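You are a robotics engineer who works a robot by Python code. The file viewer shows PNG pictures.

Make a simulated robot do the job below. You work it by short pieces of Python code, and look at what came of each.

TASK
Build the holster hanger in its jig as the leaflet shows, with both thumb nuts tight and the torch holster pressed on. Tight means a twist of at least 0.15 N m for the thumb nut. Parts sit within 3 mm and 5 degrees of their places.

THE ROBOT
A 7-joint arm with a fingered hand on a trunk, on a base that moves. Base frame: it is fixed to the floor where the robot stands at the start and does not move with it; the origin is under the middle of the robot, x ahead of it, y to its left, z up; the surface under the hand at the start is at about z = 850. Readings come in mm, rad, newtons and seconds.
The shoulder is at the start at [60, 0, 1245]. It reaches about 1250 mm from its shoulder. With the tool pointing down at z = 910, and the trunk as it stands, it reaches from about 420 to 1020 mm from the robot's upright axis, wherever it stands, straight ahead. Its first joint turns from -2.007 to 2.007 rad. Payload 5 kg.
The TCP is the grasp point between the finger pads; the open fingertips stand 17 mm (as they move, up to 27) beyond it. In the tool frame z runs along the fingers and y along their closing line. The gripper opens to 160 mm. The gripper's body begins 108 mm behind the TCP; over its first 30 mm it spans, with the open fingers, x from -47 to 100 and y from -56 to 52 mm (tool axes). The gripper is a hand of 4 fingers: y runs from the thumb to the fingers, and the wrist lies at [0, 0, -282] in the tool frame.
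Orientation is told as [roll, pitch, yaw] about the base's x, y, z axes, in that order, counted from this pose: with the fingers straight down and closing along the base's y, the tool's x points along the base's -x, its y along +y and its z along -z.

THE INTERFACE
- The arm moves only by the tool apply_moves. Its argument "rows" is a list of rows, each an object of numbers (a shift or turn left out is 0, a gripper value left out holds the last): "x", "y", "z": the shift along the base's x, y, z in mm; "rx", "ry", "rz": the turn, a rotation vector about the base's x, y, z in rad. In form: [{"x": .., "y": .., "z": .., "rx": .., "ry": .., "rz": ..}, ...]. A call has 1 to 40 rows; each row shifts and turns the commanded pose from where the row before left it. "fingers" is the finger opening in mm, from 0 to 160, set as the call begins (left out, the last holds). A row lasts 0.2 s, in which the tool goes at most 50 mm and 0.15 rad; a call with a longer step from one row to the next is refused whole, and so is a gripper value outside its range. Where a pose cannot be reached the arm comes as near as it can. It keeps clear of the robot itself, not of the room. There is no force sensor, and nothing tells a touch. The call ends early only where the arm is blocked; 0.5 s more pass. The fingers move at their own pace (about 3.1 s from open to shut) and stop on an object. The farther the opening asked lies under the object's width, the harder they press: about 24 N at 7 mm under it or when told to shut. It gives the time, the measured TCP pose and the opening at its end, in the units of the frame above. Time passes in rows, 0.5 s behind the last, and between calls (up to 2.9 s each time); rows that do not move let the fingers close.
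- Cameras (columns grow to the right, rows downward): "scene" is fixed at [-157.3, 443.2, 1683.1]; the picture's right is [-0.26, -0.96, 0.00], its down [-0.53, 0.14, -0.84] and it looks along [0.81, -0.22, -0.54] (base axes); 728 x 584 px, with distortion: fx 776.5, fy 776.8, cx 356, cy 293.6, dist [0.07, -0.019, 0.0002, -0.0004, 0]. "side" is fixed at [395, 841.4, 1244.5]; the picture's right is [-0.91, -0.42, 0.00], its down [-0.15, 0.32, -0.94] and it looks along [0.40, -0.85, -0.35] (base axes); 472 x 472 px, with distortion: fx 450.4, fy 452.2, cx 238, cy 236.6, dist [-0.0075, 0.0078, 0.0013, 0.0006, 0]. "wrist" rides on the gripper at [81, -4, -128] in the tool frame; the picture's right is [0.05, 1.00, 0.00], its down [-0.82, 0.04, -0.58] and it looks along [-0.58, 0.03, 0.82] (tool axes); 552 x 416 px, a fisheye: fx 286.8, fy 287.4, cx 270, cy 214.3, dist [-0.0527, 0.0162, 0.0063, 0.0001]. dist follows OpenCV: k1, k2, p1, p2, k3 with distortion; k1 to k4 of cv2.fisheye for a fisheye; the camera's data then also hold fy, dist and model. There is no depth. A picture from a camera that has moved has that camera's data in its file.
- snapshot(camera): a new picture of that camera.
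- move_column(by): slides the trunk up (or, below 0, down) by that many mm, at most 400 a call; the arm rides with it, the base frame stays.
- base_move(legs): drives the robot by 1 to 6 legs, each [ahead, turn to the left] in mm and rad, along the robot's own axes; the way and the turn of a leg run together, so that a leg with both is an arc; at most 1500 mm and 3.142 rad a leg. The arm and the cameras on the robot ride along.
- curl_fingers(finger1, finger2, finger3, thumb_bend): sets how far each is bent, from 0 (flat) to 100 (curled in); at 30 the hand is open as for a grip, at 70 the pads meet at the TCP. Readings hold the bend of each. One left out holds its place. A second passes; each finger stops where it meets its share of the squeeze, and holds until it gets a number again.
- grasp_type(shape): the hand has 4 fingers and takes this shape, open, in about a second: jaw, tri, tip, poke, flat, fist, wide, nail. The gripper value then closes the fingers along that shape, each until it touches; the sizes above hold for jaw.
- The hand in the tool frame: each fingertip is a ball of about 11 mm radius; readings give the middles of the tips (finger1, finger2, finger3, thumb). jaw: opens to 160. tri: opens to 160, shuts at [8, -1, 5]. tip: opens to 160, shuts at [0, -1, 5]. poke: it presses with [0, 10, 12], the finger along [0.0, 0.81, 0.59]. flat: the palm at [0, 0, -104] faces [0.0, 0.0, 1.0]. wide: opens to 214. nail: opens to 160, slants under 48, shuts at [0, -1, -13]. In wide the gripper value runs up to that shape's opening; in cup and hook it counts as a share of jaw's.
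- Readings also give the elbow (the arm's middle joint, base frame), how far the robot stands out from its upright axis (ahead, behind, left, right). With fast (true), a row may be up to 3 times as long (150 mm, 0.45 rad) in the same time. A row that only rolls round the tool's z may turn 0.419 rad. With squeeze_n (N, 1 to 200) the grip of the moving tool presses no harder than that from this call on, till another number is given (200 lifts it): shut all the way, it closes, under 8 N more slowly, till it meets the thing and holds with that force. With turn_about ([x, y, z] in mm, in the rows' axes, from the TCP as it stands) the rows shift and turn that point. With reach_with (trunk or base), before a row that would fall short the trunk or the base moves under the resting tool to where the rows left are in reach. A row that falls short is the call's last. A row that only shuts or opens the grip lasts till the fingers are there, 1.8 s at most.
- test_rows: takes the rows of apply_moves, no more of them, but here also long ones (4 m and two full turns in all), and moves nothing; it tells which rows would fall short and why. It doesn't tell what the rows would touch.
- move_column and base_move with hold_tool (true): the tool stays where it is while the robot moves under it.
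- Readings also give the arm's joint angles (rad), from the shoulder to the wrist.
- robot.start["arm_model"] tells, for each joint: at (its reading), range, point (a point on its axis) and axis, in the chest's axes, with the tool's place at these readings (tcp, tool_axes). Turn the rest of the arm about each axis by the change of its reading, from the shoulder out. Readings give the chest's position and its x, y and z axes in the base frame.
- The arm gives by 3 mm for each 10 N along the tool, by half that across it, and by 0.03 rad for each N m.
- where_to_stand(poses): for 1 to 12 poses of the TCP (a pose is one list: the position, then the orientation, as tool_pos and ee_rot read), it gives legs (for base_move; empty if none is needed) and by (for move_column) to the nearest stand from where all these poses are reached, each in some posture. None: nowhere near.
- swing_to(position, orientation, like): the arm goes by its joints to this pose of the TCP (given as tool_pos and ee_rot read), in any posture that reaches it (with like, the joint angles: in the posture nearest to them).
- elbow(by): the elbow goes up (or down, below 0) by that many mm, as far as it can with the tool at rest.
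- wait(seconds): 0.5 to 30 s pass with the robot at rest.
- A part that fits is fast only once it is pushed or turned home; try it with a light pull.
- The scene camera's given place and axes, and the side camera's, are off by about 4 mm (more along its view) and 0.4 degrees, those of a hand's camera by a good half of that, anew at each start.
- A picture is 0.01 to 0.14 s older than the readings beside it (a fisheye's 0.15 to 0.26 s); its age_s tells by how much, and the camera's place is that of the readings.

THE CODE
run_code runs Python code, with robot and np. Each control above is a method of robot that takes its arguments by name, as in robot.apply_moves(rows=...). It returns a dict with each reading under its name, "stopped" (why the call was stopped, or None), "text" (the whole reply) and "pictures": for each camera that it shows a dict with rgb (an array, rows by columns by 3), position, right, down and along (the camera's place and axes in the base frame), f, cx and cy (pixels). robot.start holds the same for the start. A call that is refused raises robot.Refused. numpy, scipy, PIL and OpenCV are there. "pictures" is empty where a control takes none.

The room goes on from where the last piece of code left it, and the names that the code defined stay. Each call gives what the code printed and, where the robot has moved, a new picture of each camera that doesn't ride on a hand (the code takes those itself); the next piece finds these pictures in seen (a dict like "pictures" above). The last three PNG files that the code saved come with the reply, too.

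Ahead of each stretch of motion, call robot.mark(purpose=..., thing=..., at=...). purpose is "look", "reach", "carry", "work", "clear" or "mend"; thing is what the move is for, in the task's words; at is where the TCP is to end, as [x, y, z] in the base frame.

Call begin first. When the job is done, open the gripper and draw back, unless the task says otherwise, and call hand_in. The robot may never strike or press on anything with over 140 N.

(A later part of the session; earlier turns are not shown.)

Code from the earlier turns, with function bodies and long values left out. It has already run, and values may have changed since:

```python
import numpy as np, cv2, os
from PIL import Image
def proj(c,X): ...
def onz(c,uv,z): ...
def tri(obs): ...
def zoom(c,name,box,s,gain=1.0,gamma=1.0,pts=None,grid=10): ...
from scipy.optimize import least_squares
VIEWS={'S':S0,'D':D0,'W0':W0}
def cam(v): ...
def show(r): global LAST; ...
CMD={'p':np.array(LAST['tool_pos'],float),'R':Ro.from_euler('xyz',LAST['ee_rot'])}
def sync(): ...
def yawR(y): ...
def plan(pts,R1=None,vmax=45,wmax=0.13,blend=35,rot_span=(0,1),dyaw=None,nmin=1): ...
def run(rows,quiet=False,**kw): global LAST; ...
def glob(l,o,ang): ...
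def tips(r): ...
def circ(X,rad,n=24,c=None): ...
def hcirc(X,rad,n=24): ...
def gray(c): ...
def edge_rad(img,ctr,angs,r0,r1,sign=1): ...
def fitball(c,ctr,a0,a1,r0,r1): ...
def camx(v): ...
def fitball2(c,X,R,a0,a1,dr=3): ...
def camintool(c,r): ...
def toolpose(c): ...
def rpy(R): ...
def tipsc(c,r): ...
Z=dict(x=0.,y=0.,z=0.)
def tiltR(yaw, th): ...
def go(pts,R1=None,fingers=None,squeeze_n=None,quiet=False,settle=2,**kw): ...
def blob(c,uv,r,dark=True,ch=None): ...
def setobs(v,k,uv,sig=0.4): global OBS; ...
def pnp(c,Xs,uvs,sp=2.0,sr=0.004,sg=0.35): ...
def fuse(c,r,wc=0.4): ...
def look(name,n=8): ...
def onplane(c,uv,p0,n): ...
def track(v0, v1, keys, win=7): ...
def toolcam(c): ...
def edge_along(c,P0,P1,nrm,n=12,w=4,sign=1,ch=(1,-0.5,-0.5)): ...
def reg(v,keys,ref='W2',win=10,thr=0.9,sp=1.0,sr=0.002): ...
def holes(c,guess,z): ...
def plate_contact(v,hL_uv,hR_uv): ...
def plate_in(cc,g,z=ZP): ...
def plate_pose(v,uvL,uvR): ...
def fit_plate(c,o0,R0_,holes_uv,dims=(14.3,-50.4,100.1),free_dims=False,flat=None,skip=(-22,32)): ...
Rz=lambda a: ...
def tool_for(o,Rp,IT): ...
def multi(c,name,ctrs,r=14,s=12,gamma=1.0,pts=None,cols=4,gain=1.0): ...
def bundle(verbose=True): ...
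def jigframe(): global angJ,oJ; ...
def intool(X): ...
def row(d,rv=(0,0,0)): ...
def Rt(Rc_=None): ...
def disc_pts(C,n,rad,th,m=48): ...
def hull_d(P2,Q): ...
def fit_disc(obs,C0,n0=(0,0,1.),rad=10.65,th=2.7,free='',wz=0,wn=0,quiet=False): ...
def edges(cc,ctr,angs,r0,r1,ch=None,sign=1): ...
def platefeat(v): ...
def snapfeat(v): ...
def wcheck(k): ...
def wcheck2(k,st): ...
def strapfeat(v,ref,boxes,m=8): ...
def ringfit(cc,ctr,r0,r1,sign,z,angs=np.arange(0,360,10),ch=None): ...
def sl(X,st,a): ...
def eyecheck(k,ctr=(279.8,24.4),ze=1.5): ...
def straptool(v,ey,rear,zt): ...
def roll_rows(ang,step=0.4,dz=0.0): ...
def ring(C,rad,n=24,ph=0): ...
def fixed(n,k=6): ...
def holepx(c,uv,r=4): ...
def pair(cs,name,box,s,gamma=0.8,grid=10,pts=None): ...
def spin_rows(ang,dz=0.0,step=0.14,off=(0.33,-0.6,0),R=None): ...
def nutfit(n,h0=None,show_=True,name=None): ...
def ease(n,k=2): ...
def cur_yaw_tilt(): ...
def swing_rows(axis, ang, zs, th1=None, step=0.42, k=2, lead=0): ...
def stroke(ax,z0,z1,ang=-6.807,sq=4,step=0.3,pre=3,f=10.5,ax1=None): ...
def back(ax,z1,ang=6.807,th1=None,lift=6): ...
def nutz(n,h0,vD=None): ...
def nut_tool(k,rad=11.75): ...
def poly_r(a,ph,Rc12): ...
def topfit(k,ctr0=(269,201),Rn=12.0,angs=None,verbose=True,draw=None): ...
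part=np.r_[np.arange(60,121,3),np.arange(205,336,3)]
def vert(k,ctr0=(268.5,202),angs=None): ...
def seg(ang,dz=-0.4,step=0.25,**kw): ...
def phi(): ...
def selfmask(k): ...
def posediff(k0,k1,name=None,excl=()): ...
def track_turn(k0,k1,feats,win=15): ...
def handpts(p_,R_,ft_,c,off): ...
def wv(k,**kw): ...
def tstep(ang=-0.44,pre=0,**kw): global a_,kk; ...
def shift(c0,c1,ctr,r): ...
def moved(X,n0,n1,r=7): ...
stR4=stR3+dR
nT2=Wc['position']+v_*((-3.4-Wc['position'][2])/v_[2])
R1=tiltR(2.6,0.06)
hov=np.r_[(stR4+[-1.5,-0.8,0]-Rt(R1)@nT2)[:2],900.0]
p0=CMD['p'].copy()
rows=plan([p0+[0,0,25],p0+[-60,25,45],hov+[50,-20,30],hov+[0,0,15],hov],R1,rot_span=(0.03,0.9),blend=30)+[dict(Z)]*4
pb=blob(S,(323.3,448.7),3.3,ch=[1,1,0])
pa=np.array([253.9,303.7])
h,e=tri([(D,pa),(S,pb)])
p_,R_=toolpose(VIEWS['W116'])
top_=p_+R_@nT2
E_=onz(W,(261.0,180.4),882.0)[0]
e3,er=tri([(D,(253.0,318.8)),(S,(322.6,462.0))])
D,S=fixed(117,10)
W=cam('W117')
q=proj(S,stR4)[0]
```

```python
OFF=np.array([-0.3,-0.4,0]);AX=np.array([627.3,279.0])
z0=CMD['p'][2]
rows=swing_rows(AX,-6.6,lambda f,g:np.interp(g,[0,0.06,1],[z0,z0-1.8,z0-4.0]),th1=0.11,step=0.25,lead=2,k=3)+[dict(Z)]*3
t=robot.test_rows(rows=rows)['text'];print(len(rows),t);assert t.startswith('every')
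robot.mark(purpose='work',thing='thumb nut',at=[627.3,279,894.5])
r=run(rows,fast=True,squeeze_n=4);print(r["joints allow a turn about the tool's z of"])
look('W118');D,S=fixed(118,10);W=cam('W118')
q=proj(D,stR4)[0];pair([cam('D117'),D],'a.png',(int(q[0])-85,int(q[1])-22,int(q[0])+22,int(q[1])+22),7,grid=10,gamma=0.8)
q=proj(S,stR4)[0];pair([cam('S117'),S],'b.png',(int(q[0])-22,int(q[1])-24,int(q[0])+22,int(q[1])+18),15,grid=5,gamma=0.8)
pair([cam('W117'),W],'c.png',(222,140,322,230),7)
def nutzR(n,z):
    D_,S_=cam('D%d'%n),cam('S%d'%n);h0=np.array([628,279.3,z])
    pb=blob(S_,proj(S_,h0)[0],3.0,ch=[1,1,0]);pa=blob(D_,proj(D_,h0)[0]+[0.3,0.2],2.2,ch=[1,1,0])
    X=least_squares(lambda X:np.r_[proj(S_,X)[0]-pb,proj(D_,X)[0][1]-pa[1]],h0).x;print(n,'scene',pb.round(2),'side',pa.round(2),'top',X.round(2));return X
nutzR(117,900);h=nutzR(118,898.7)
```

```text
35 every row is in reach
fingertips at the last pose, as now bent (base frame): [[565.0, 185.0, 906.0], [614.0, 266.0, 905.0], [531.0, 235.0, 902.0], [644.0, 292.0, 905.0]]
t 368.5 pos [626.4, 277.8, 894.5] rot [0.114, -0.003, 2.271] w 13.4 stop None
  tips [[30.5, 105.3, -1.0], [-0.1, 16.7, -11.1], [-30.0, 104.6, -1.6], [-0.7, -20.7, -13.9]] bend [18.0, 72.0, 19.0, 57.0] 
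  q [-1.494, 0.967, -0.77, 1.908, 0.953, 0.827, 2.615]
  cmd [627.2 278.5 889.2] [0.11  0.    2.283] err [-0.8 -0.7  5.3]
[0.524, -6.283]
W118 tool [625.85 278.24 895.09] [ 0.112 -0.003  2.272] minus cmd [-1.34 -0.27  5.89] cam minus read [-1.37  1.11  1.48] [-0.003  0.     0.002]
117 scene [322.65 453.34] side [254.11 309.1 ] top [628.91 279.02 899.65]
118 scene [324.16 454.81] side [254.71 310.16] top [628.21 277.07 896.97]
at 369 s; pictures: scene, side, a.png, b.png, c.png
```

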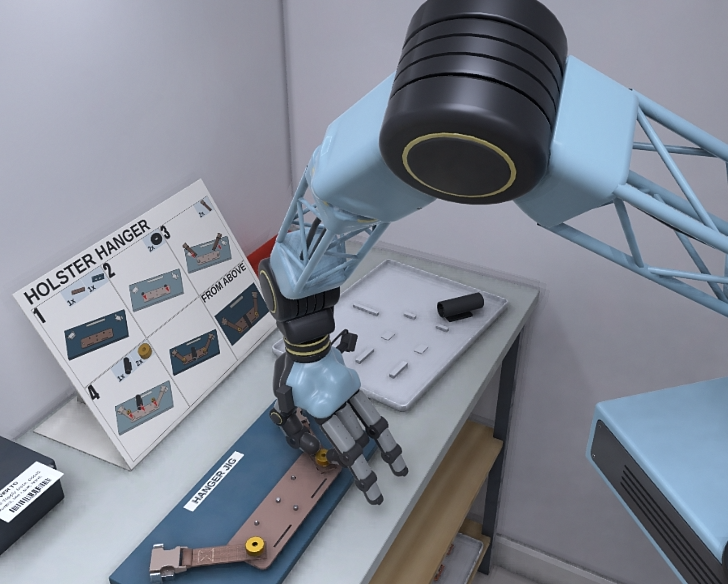

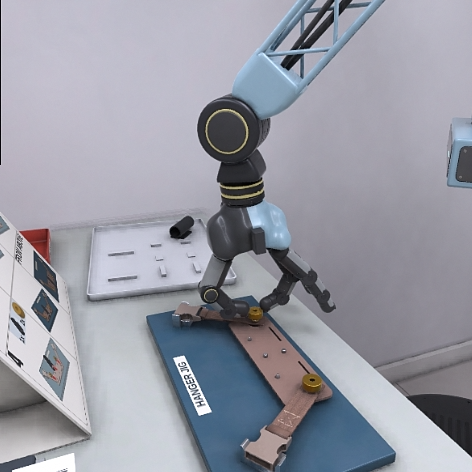

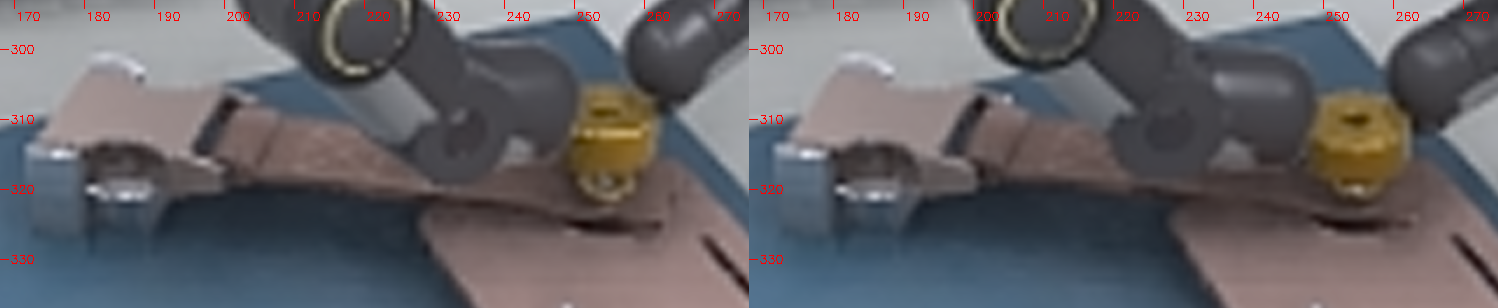

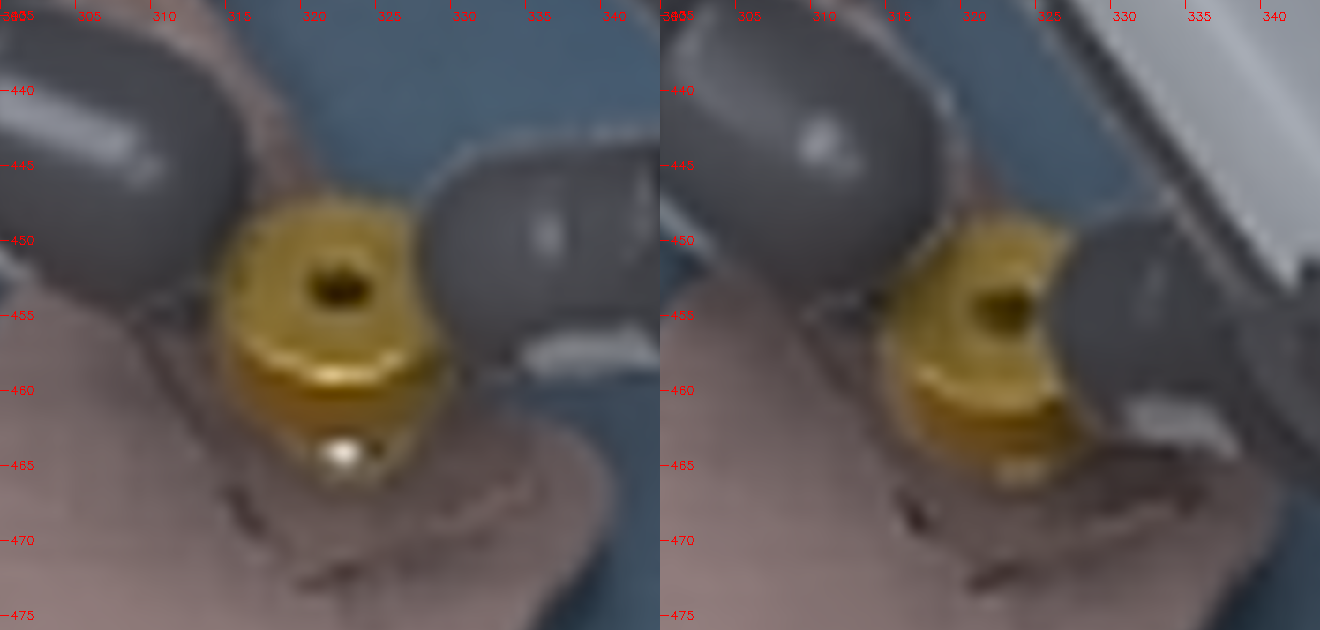

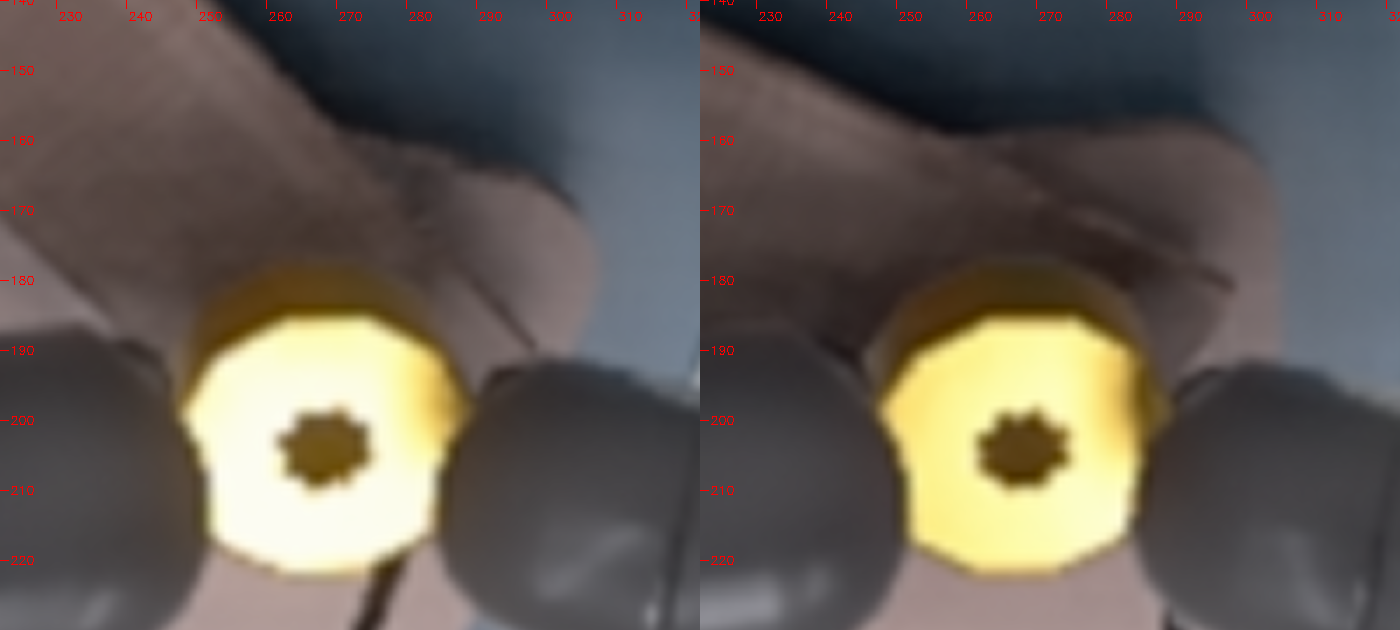

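```python
OFF=np.array([0.0,-0.4,0])
def cycle(k,z_start,z_end,ang=6.807,sq=3.5,lift=2.5,fwd=None):
    global AX
    r=back(AX,z_start,ang=ang,lift=lift)
    look('W%d'%k);v,C=vert('W%d'%k,ctr0=(268.5,203))
    extra=float(np.clip(C[2]-0.6,0,2.5));print('extra depth',extra)
    r=stroke(AX,z_start-extra,z_end-extra*0.5,ang=-(fwd or ang),sq=sq,pre=2)
    look('W%d'%(k+1));v2,C2=vert('W%d'%(k+1),angs=part,ctr0=(268.5,203))
    return v,v2
robot.mark(purpose='work',thing='thumb nut',at=[627.3,279,892])
cycle(119,888.9,887.0)
D,S=fixed(120,10);W=cam('W120')
q=proj(D,stR4)[0];pair([cam('D118'),D],'a.png',(int(q[0])-85,int(q[1])-22,int(q[0])+22,int(q[1])+22),7,grid=10,gamma=0.8)
q=proj(S,stR4)[0];pair([cam('S118'),S],'b.png',(int(q[0])-22,int(q[1])-24,int(q[0])+22,int(q[1])+18),15,grid=5,gamma=0.8)
pair([cam('W119'),W],'c.png',(222,140,322,230),7)
h=nutzR(120,896.5)
```

```text
t 373.2 pos [627.2, 276.5, 891.7] rot [0.113, 0.001, 2.805] w 26.0 stop None
  tips [[30.0, 122.4, -12.0], [-0.5, 24.8, -12.4], [-29.6, 123.2, -13.7], [0.4, -26.2, -14.9]] bend [3.0, 69.0, 2.0, 54.0] 
  q [-0.283, 1.037, 0.88, 1.908, -1.065, 0.909, -2.585]
  cmd [627.2 278.6 888.9] [0.11  0.    2.807] err [ 0.  -2.1  2.8]
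W119 tool [626.82 276.72 892.02] [ 0.113 -0.001  2.806] minus cmd [-0.35 -1.9   3.12] cam minus read [-0.94  0.55  0.8 ] [-0.    -0.003  0.001]
W119 top in tool [-2.33 -0.62 -3.09] vertex rel tool x 14.7 world 25.4 mad 0.084 world top [624.9 278.4 895. ]
extra depth 0.0
t 379.8 pos [625.5, 278.4, 891.0] rot [0.11, 0.003, 2.269] w 16.1 stop None
  tips [[29.5, 111.6, -4.3], [-0.4, 18.5, -12.2], [-29.4, 107.7, -1.7], [0.0, -21.0, -13.6]] bend [12.0, 72.0, 16.0, 56.0] 
  q [-1.494, 0.969, -0.764, 1.908, 0.951, 0.817, 2.62]
  cmd [627.  278.7 887. ] [0.11  0.    2.283] err [-1.5 -0.3  4. ]
W120 tool [625.55 278.51 890.37] [0.109 0.003 2.27 ] minus cmd [-1.45 -0.23  3.37] cam minus read [ 0.12  0.28 -1.57] [-0.002  0.     0.002]
W120 top in tool [-2.8   0.12 -0.36] vertex rel tool x 8.8 world 18.8 mad 0.072 world top [623.7 280.6 890.7]
120 scene [324.48 455.45] side [254.82 310.81] top [628.2  276.63 895.63]
at 380 s; pictures: scene, side, a.png, b.png, c.png
```

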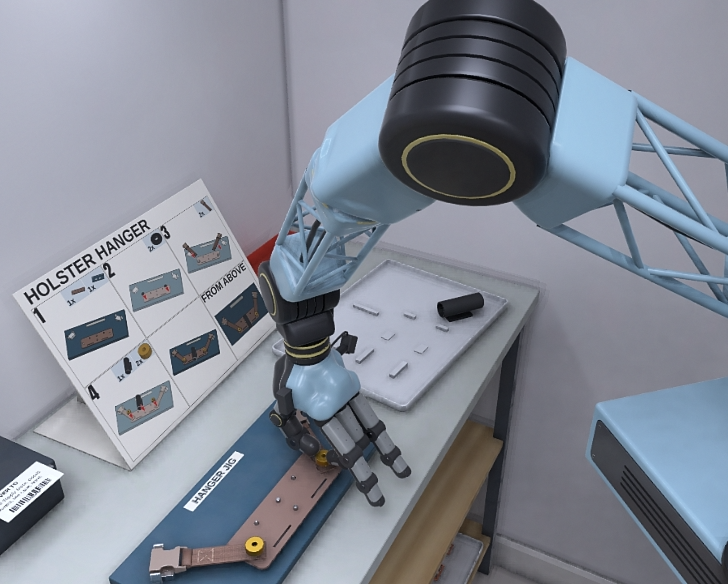

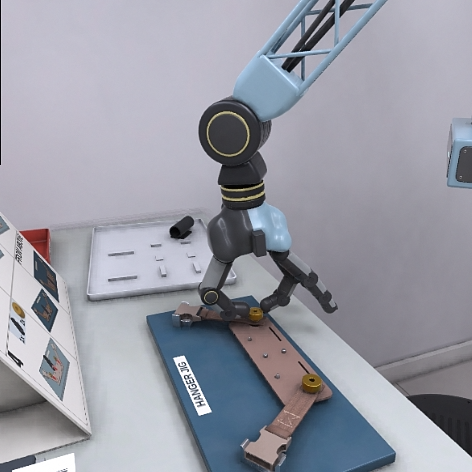

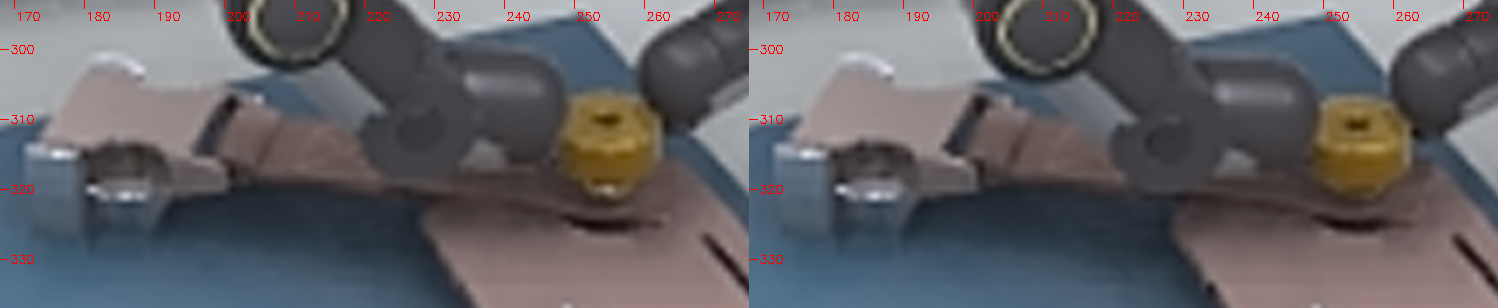

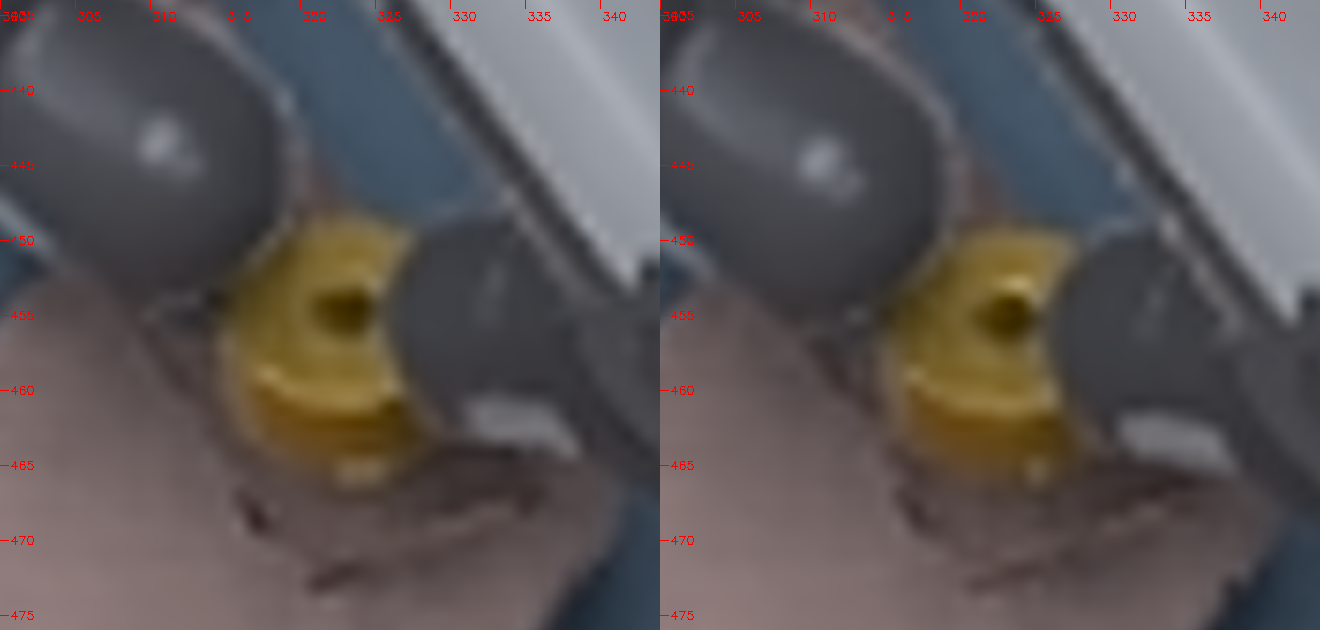

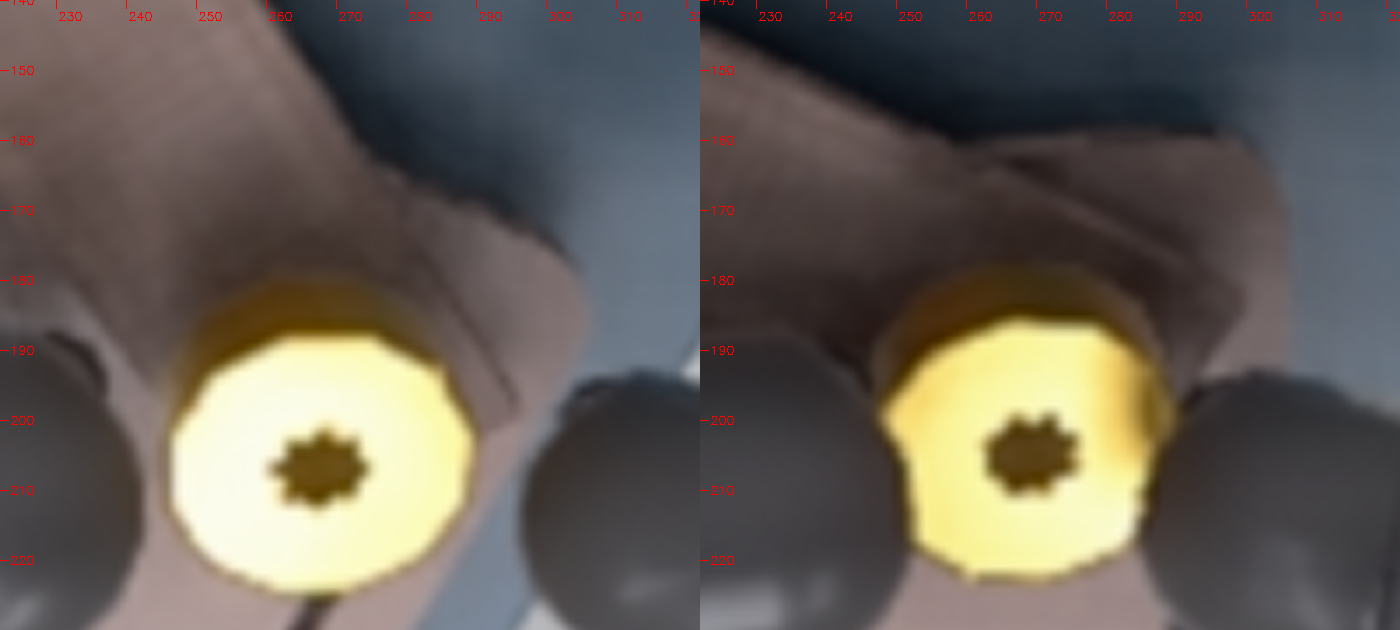

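```python
AX=np.array([627.2,279.3])
robot.mark(purpose='work',thing='thumb nut',at=[627.2,279.3,890.5])
cycle(121,887.9,885.9)
D,S=fixed(122,10);W=cam('W122')
q=proj(D,stR4)[0];pair([cam('D120'),D],'a.png',(int(q[0])-85,int(q[1])-22,int(q[0])+22,int(q[1])+22),7,grid=10,gamma=0.8)
q=proj(S,stR4)[0];pair([cam('S120'),S],'b.png',(int(q[0])-22,int(q[1])-24,int(q[0])+22,int(q[1])+18),15,grid=5,gamma=0.8)
pair([cam('W121'),W],'c.png',(222,140,322,230),7)
h=nutzR(122,895.2)
```

```text
t 384.4 pos [626.2, 277.0, 890.8] rot [0.113, -0.002, 2.802] w 26.3 stop None
  tips [[30.1, 124.6, -14.4], [0.1, 23.8, -11.6], [-29.7, 124.9, -14.8], [0.1, -25.7, -13.3]] bend [2.0, 69.0, 1.0, 54.0] 
  q [-0.281, 1.042, 0.883, 1.906, -1.068, 0.911, -2.58]
  cmd [627.1 278.9 887.9] [0.11  0.    2.807] err [-0.9 -1.9  2.9]
W121 tool [626.55 277.37 890.16] [ 0.114 -0.002  2.803] minus cmd [-0.52 -1.55  2.26] cam minus read [ 0.88  0.93 -1.61] [0.001 0.001 0.001]
W121 top in tool [-1.68 -0.15 -2.91] vertex rel tool x 13.5 world 24.1 mad 0.098 world top [625.1 278.4 893. ]
extra depth 0.0
t 391.0 pos [626.5, 278.1, 889.7] rot [0.109, 0.0, 2.264] w 16.2 stop None
  tips [[30.2, 107.8, -1.7], [0.2, 17.2, -12.1], [-30.0, 108.2, -2.1], [0.5, -21.3, -14.4]] bend [16.0, 72.0, 16.0, 56.0] 
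  q [-1.492, 0.969, -0.761, 1.909, 0.956, 0.813, 2.62]
  cmd [626.9 279.  885.9] [0.11  0.    2.283] err [-0.4 -0.9  3.8]
W122 tool [626.01 278.06 890.  ] [ 0.109 -0.     2.264] minus cmd [-0.89 -0.98  4.1 ] cam minus read [-1.22 -0.1   0.74] [-0.    -0.001  0.001]
W122 top in tool [-2.21 -0.45 -1.86] vertex rel tool x 11.0 world 20.7 mad 0.059 world top [625.1 280.2 891.8]
122 scene [324.   455.96] side [254.67 311.5 ] top [628.27 277.34 894.77]
at 391 s; pictures: scene, side, a.png, b.png, c.png
```

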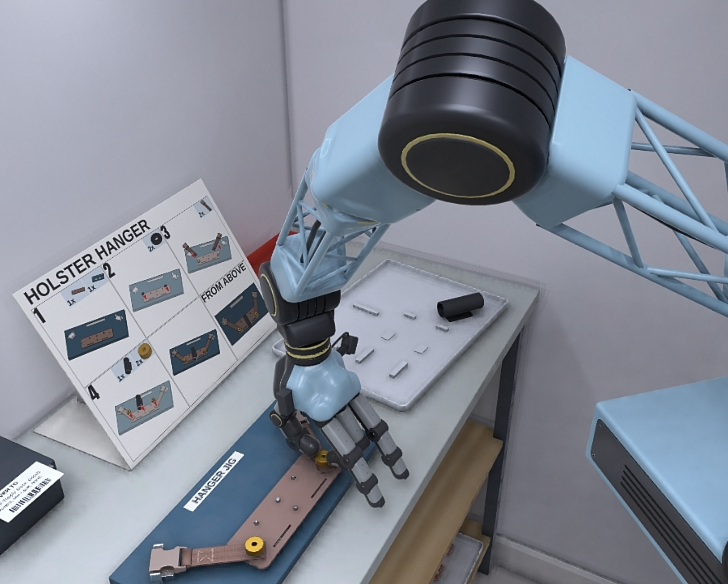

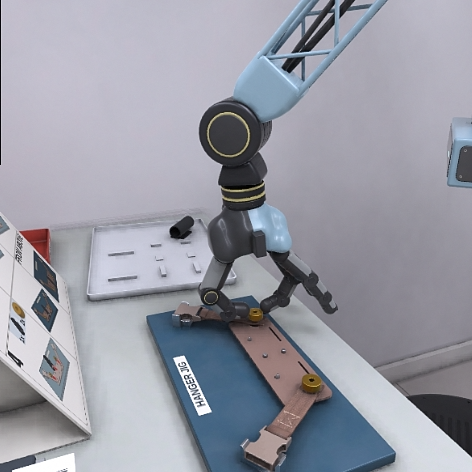

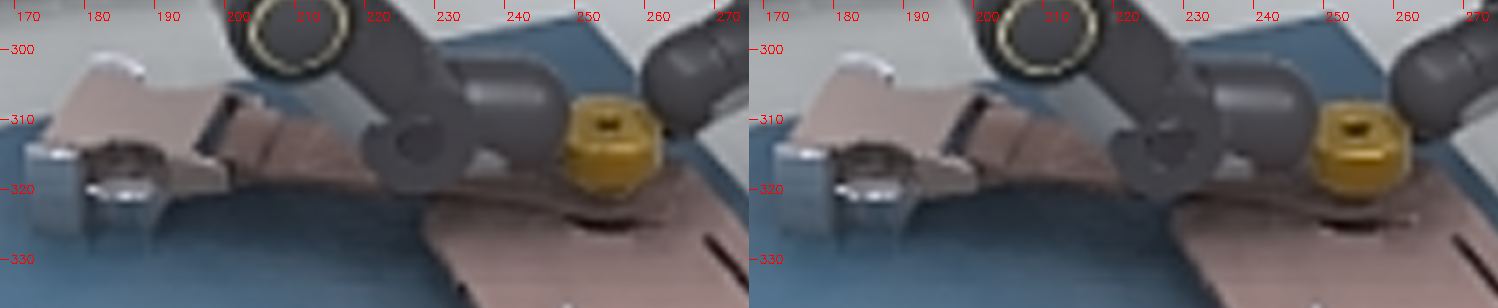

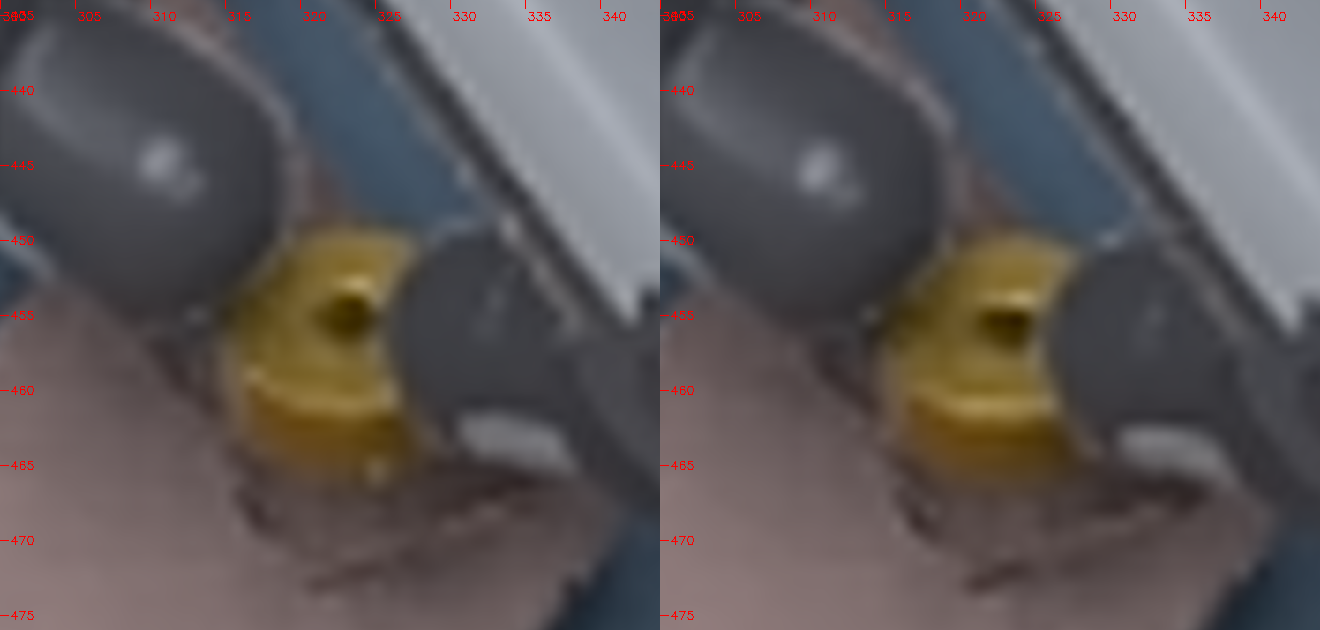

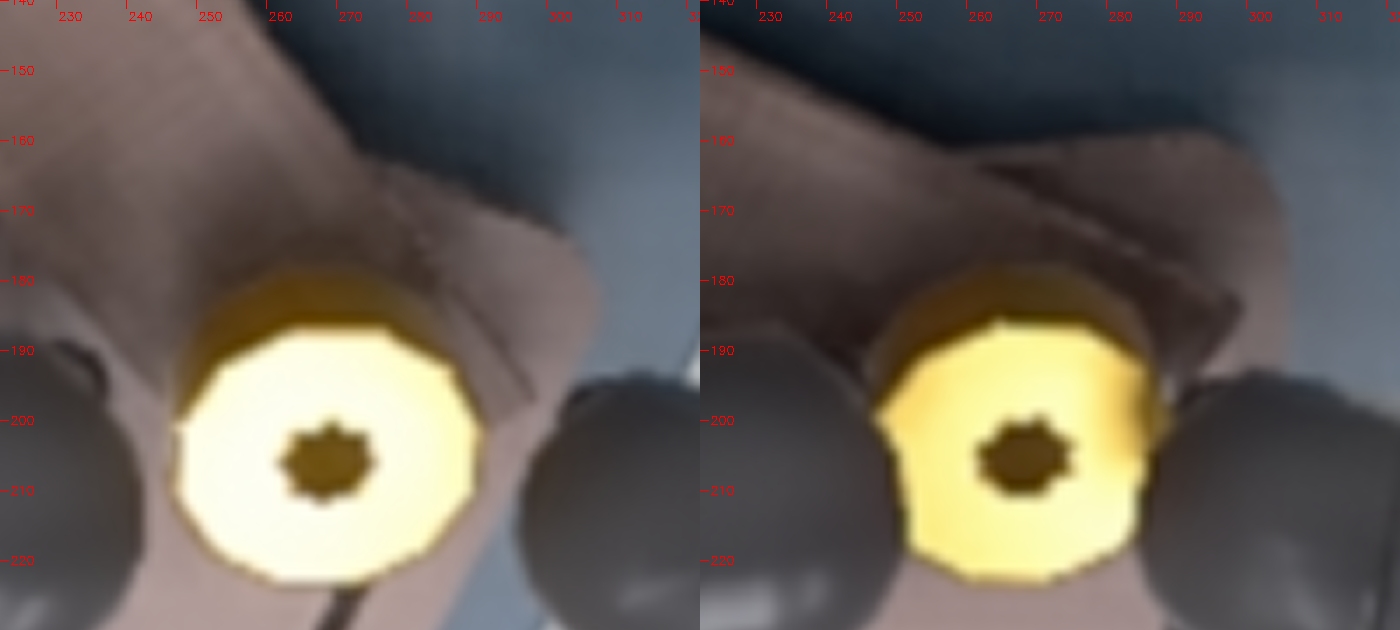

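```python
robot.mark(purpose='work',thing='thumb nut',at=[627.2,279.3,889])
cycle(123,886.9,884.9)
D,S=fixed(124,10);W=cam('W124')
q=proj(D,stR4)[0];pair([cam('D122'),D],'a.png',(int(q[0])-85,int(q[1])-22,int(q[0])+22,int(q[1])+22),7,grid=10,gamma=0.8)
q=proj(S,stR4)[0];pair([cam('S122'),S],'b.png',(int(q[0])-22,int(q[1])-24,int(q[0])+22,int(q[1])+18),15,grid=5,gamma=0.8)
pair([cam('W123'),W],'c.png',(222,140,322,230),7)
h=nutzR(124,894)
```

```text
t 395.8 pos [625.5, 278.0, 889.4] rot [0.112, 0.0, 2.803] w 25.8 stop None
  tips [[30.2, 125.6, -14.1], [0.4, 23.2, -11.5], [-30.5, 122.6, -11.6], [-0.5, -25.9, -14.1]] bend [1.0, 69.0, 3.0, 54.0] 
  q [-0.284, 1.044, 0.88, 1.906, -1.072, 0.908, -2.576]
  cmd [627.1 278.9 886.9] [0.11  0.    2.807] err [-1.6 -0.9  2.5]
W123 tool [625.17 278.49 889.73] [ 0.113 -0.     2.804] minus cmd [-1.9  -0.44  2.83] cam minus read [-0.84  1.21  0.83] [ 0.001 -0.001  0.001]
W123 top in tool [-3.18 -0.21 -4.05] vertex rel tool x 11.3 world 21.9 mad 0.089 world top [622.4 280.2 893.7]
extra depth 0.0
t 402.4 pos [626.1, 278.7, 889.2] rot [0.109, 0.002, 2.267] w 16.6 stop None
  tips [[29.9, 108.0, -2.6], [0.1, 17.9, -12.0], [-29.4, 111.3, -4.1], [0.1, -20.3, -13.5]] bend [16.0, 72.0, 12.0, 56.0] 
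  q [-1.492, 0.972, -0.761, 1.906, 0.953, 0.815, 2.621]
  cmd [626.9 279.  884.9] [0.11  0.    2.283] err [-0.8 -0.3  4.3]
W124 tool [625.29 278.6  889.32] [0.11  0.002 2.269] minus cmd [-1.61 -0.44  4.42] cam minus read [-2.04 -0.26  0.3 ] [ 0.002 -0.     0.003]
W124 top in tool [-2.55 -0.34 -1.69] vertex rel tool x 14.5 world 24.5 mad 0.059 world top [624.  280.9 891. ]
124 scene [323.83 456.56] side [254.75 312.06] top [627.87 277.69 894.09]
at 402 s; pictures: scene, side, a.png, b.png, c.png
```

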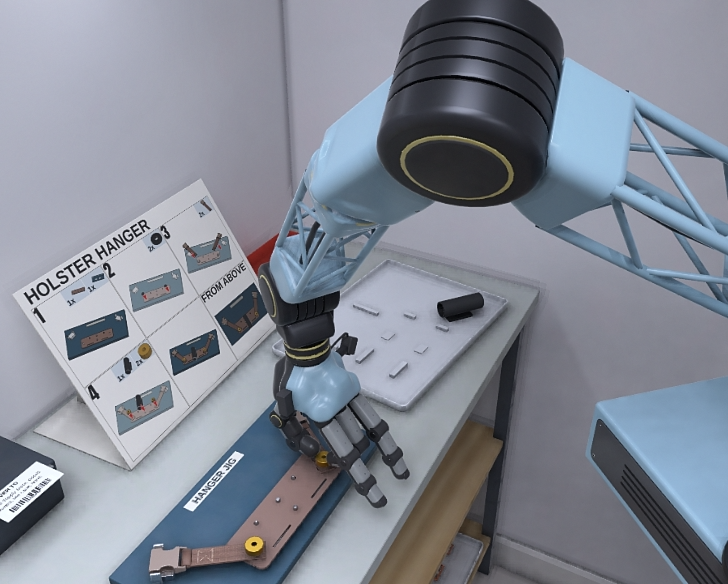

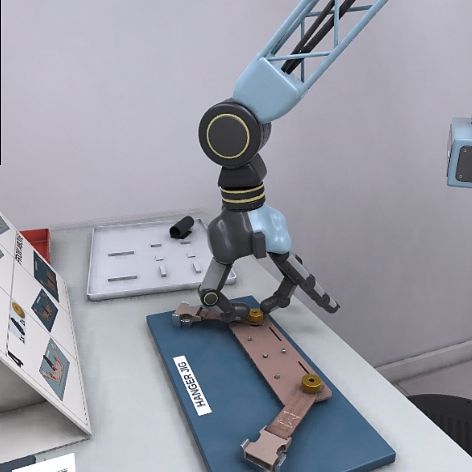

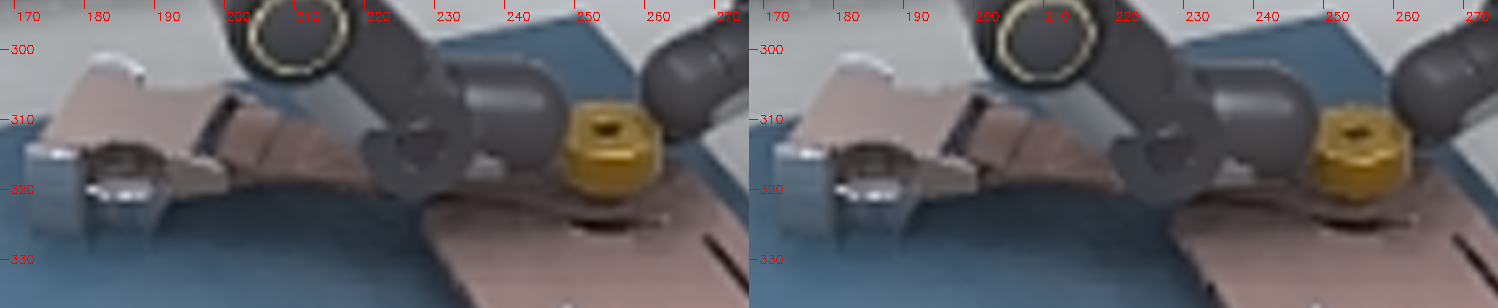

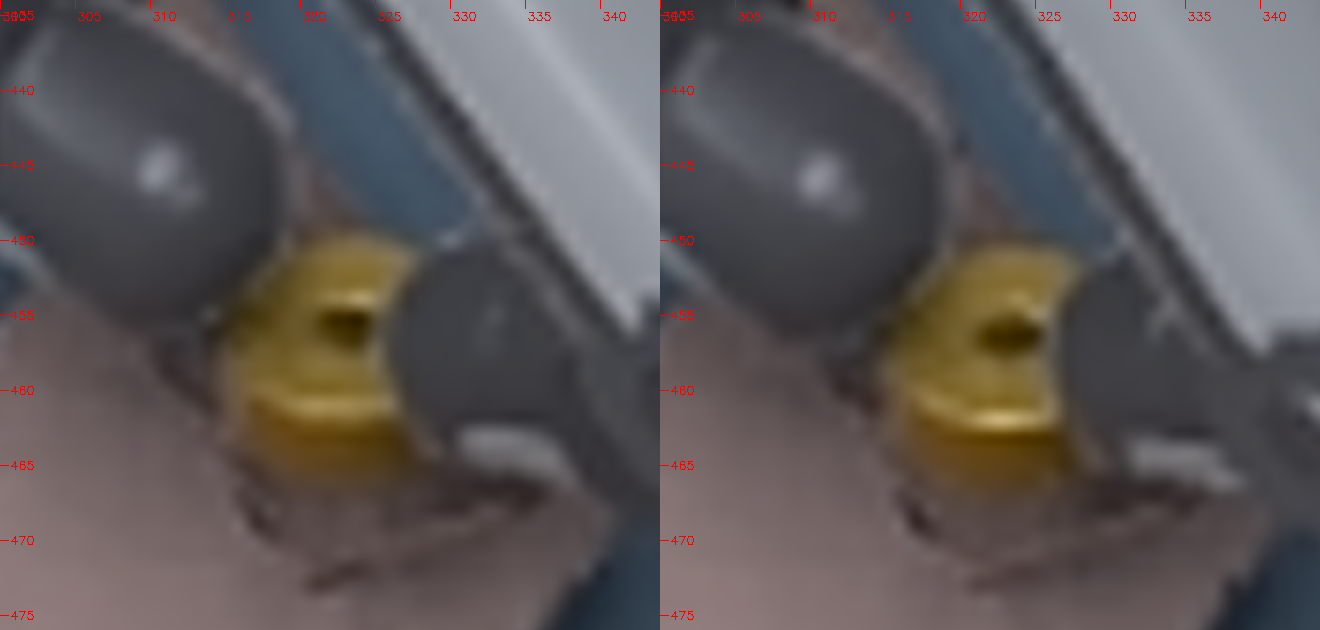

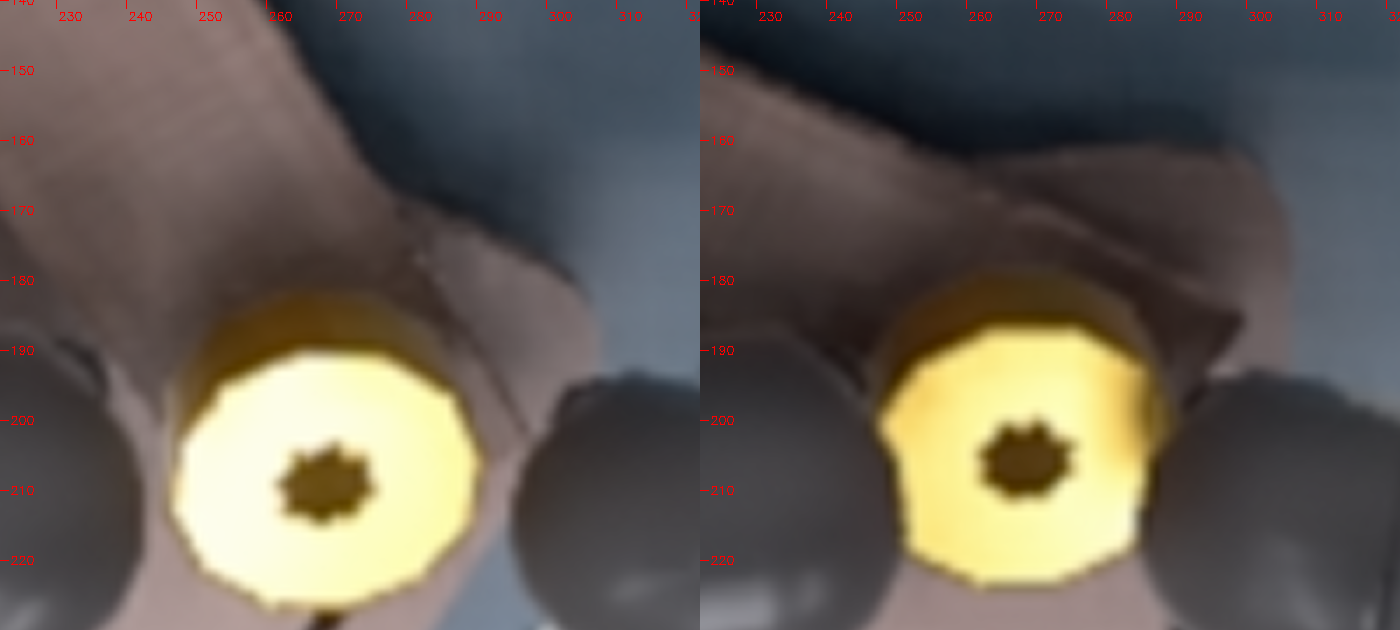

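```python
AX=np.array([626.9,279.3])
robot.mark(purpose='work',thing='thumb nut',at=[626.9,279.3,888.5])
r=back(AX,885.0,ang=4.712,lift=2.5);print(phi())
look('W125');v0,C=vert('W125',ctr0=(268.5,205))
extra=float(np.clip(C[2]-0.0,0,2.5));print(extra)
r=stroke(AX,885.0-extra,884.5-extra,ang=-2.9,sq=4,pre=2,step=0.25);print(phi())
look('W126');v1,C=vert('W126',angs=part,ctr0=(268.5,205))
D,S=fixed(126,10);W=cam('W126')
q=proj(D,stR4)[0];pair([cam('D124'),D],'a.png',(int(q[0])-85,int(q[1])-22,int(q[0])+22,int(q[1])+22),7,grid=10,gamma=0.8)
pair([cam('W125'),W],'c.png',(222,150,322,240),7)
Image.fromarray(np.clip(W['rgb'],0,255).astype(np.uint8)).resize((1104,832)).save('b.png')
```

```text
t 406.1 pos [626.7, 277.8, 888.5] rot [0.111, 0.004, 0.705] w 26.7 stop None
  tips [[29.9, 125.3, -15.2], [0.1, 23.4, -12.0], [-29.8, 125.4, -15.4], [0.1, -26.0, -14.0]] bend [1.0, 69.0, 2.0, 53.0] 
  q [-0.475, 0.827, 0.494, 2.002, -0.613, 0.435, -0.869]
  cmd [626.6 279.6 885. ] [ 0.11  -0.     0.712] err [ 0.1 -1.8  3.5]
174.01304266856596
W125 tool [626.22 278.5  888.54] [0.111 0.003 0.706] minus cmd [-0.42 -1.1   3.54] cam minus read [-1.21  1.74  0.11] [ 0.    -0.001  0.002]
W125 top in tool [-2.63  0.88 -3.97] vertex rel tool x 14.5 world 24.9 mad 0.082 world top [628.  280.5 892.6]
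0.0
t 410.4 pos [627.0, 276.8, 888.9] rot [0.109, 0.002, -2.206] w 16.8 stop None
  tips [[30.1, 103.9, -1.4], [-0.5, 18.2, -12.3], [-29.9, 104.6, -0.5], [-0.4, -21.9, -14.8]] bend [19.0, 72.0, 19.0, 56.0] 
  q [-1.319, 0.812, -0.428, 1.986, 0.473, 0.44, 1.236]
  cmd [627.2 279.1 884.5] [ 0.11  -0.    -2.188] err [-0.2 -2.3  4.4]
7.855282080627262
W126 tool [626.91 277.09 889.05] [ 0.11   0.003 -2.204] minus cmd [-0.32 -1.98  4.55] cam minus read [-0.23  0.72  0.37] [0.002 0.001 0.003]
W126 top in tool [ 0.18 -0.23 -5.2 ] vertex rel tool x 20.4 world 14.1 mad 0.061 world top [626.4 277.7 894.2]
at 410 s; pictures: scene, side, a.png, c.png, b.png
```

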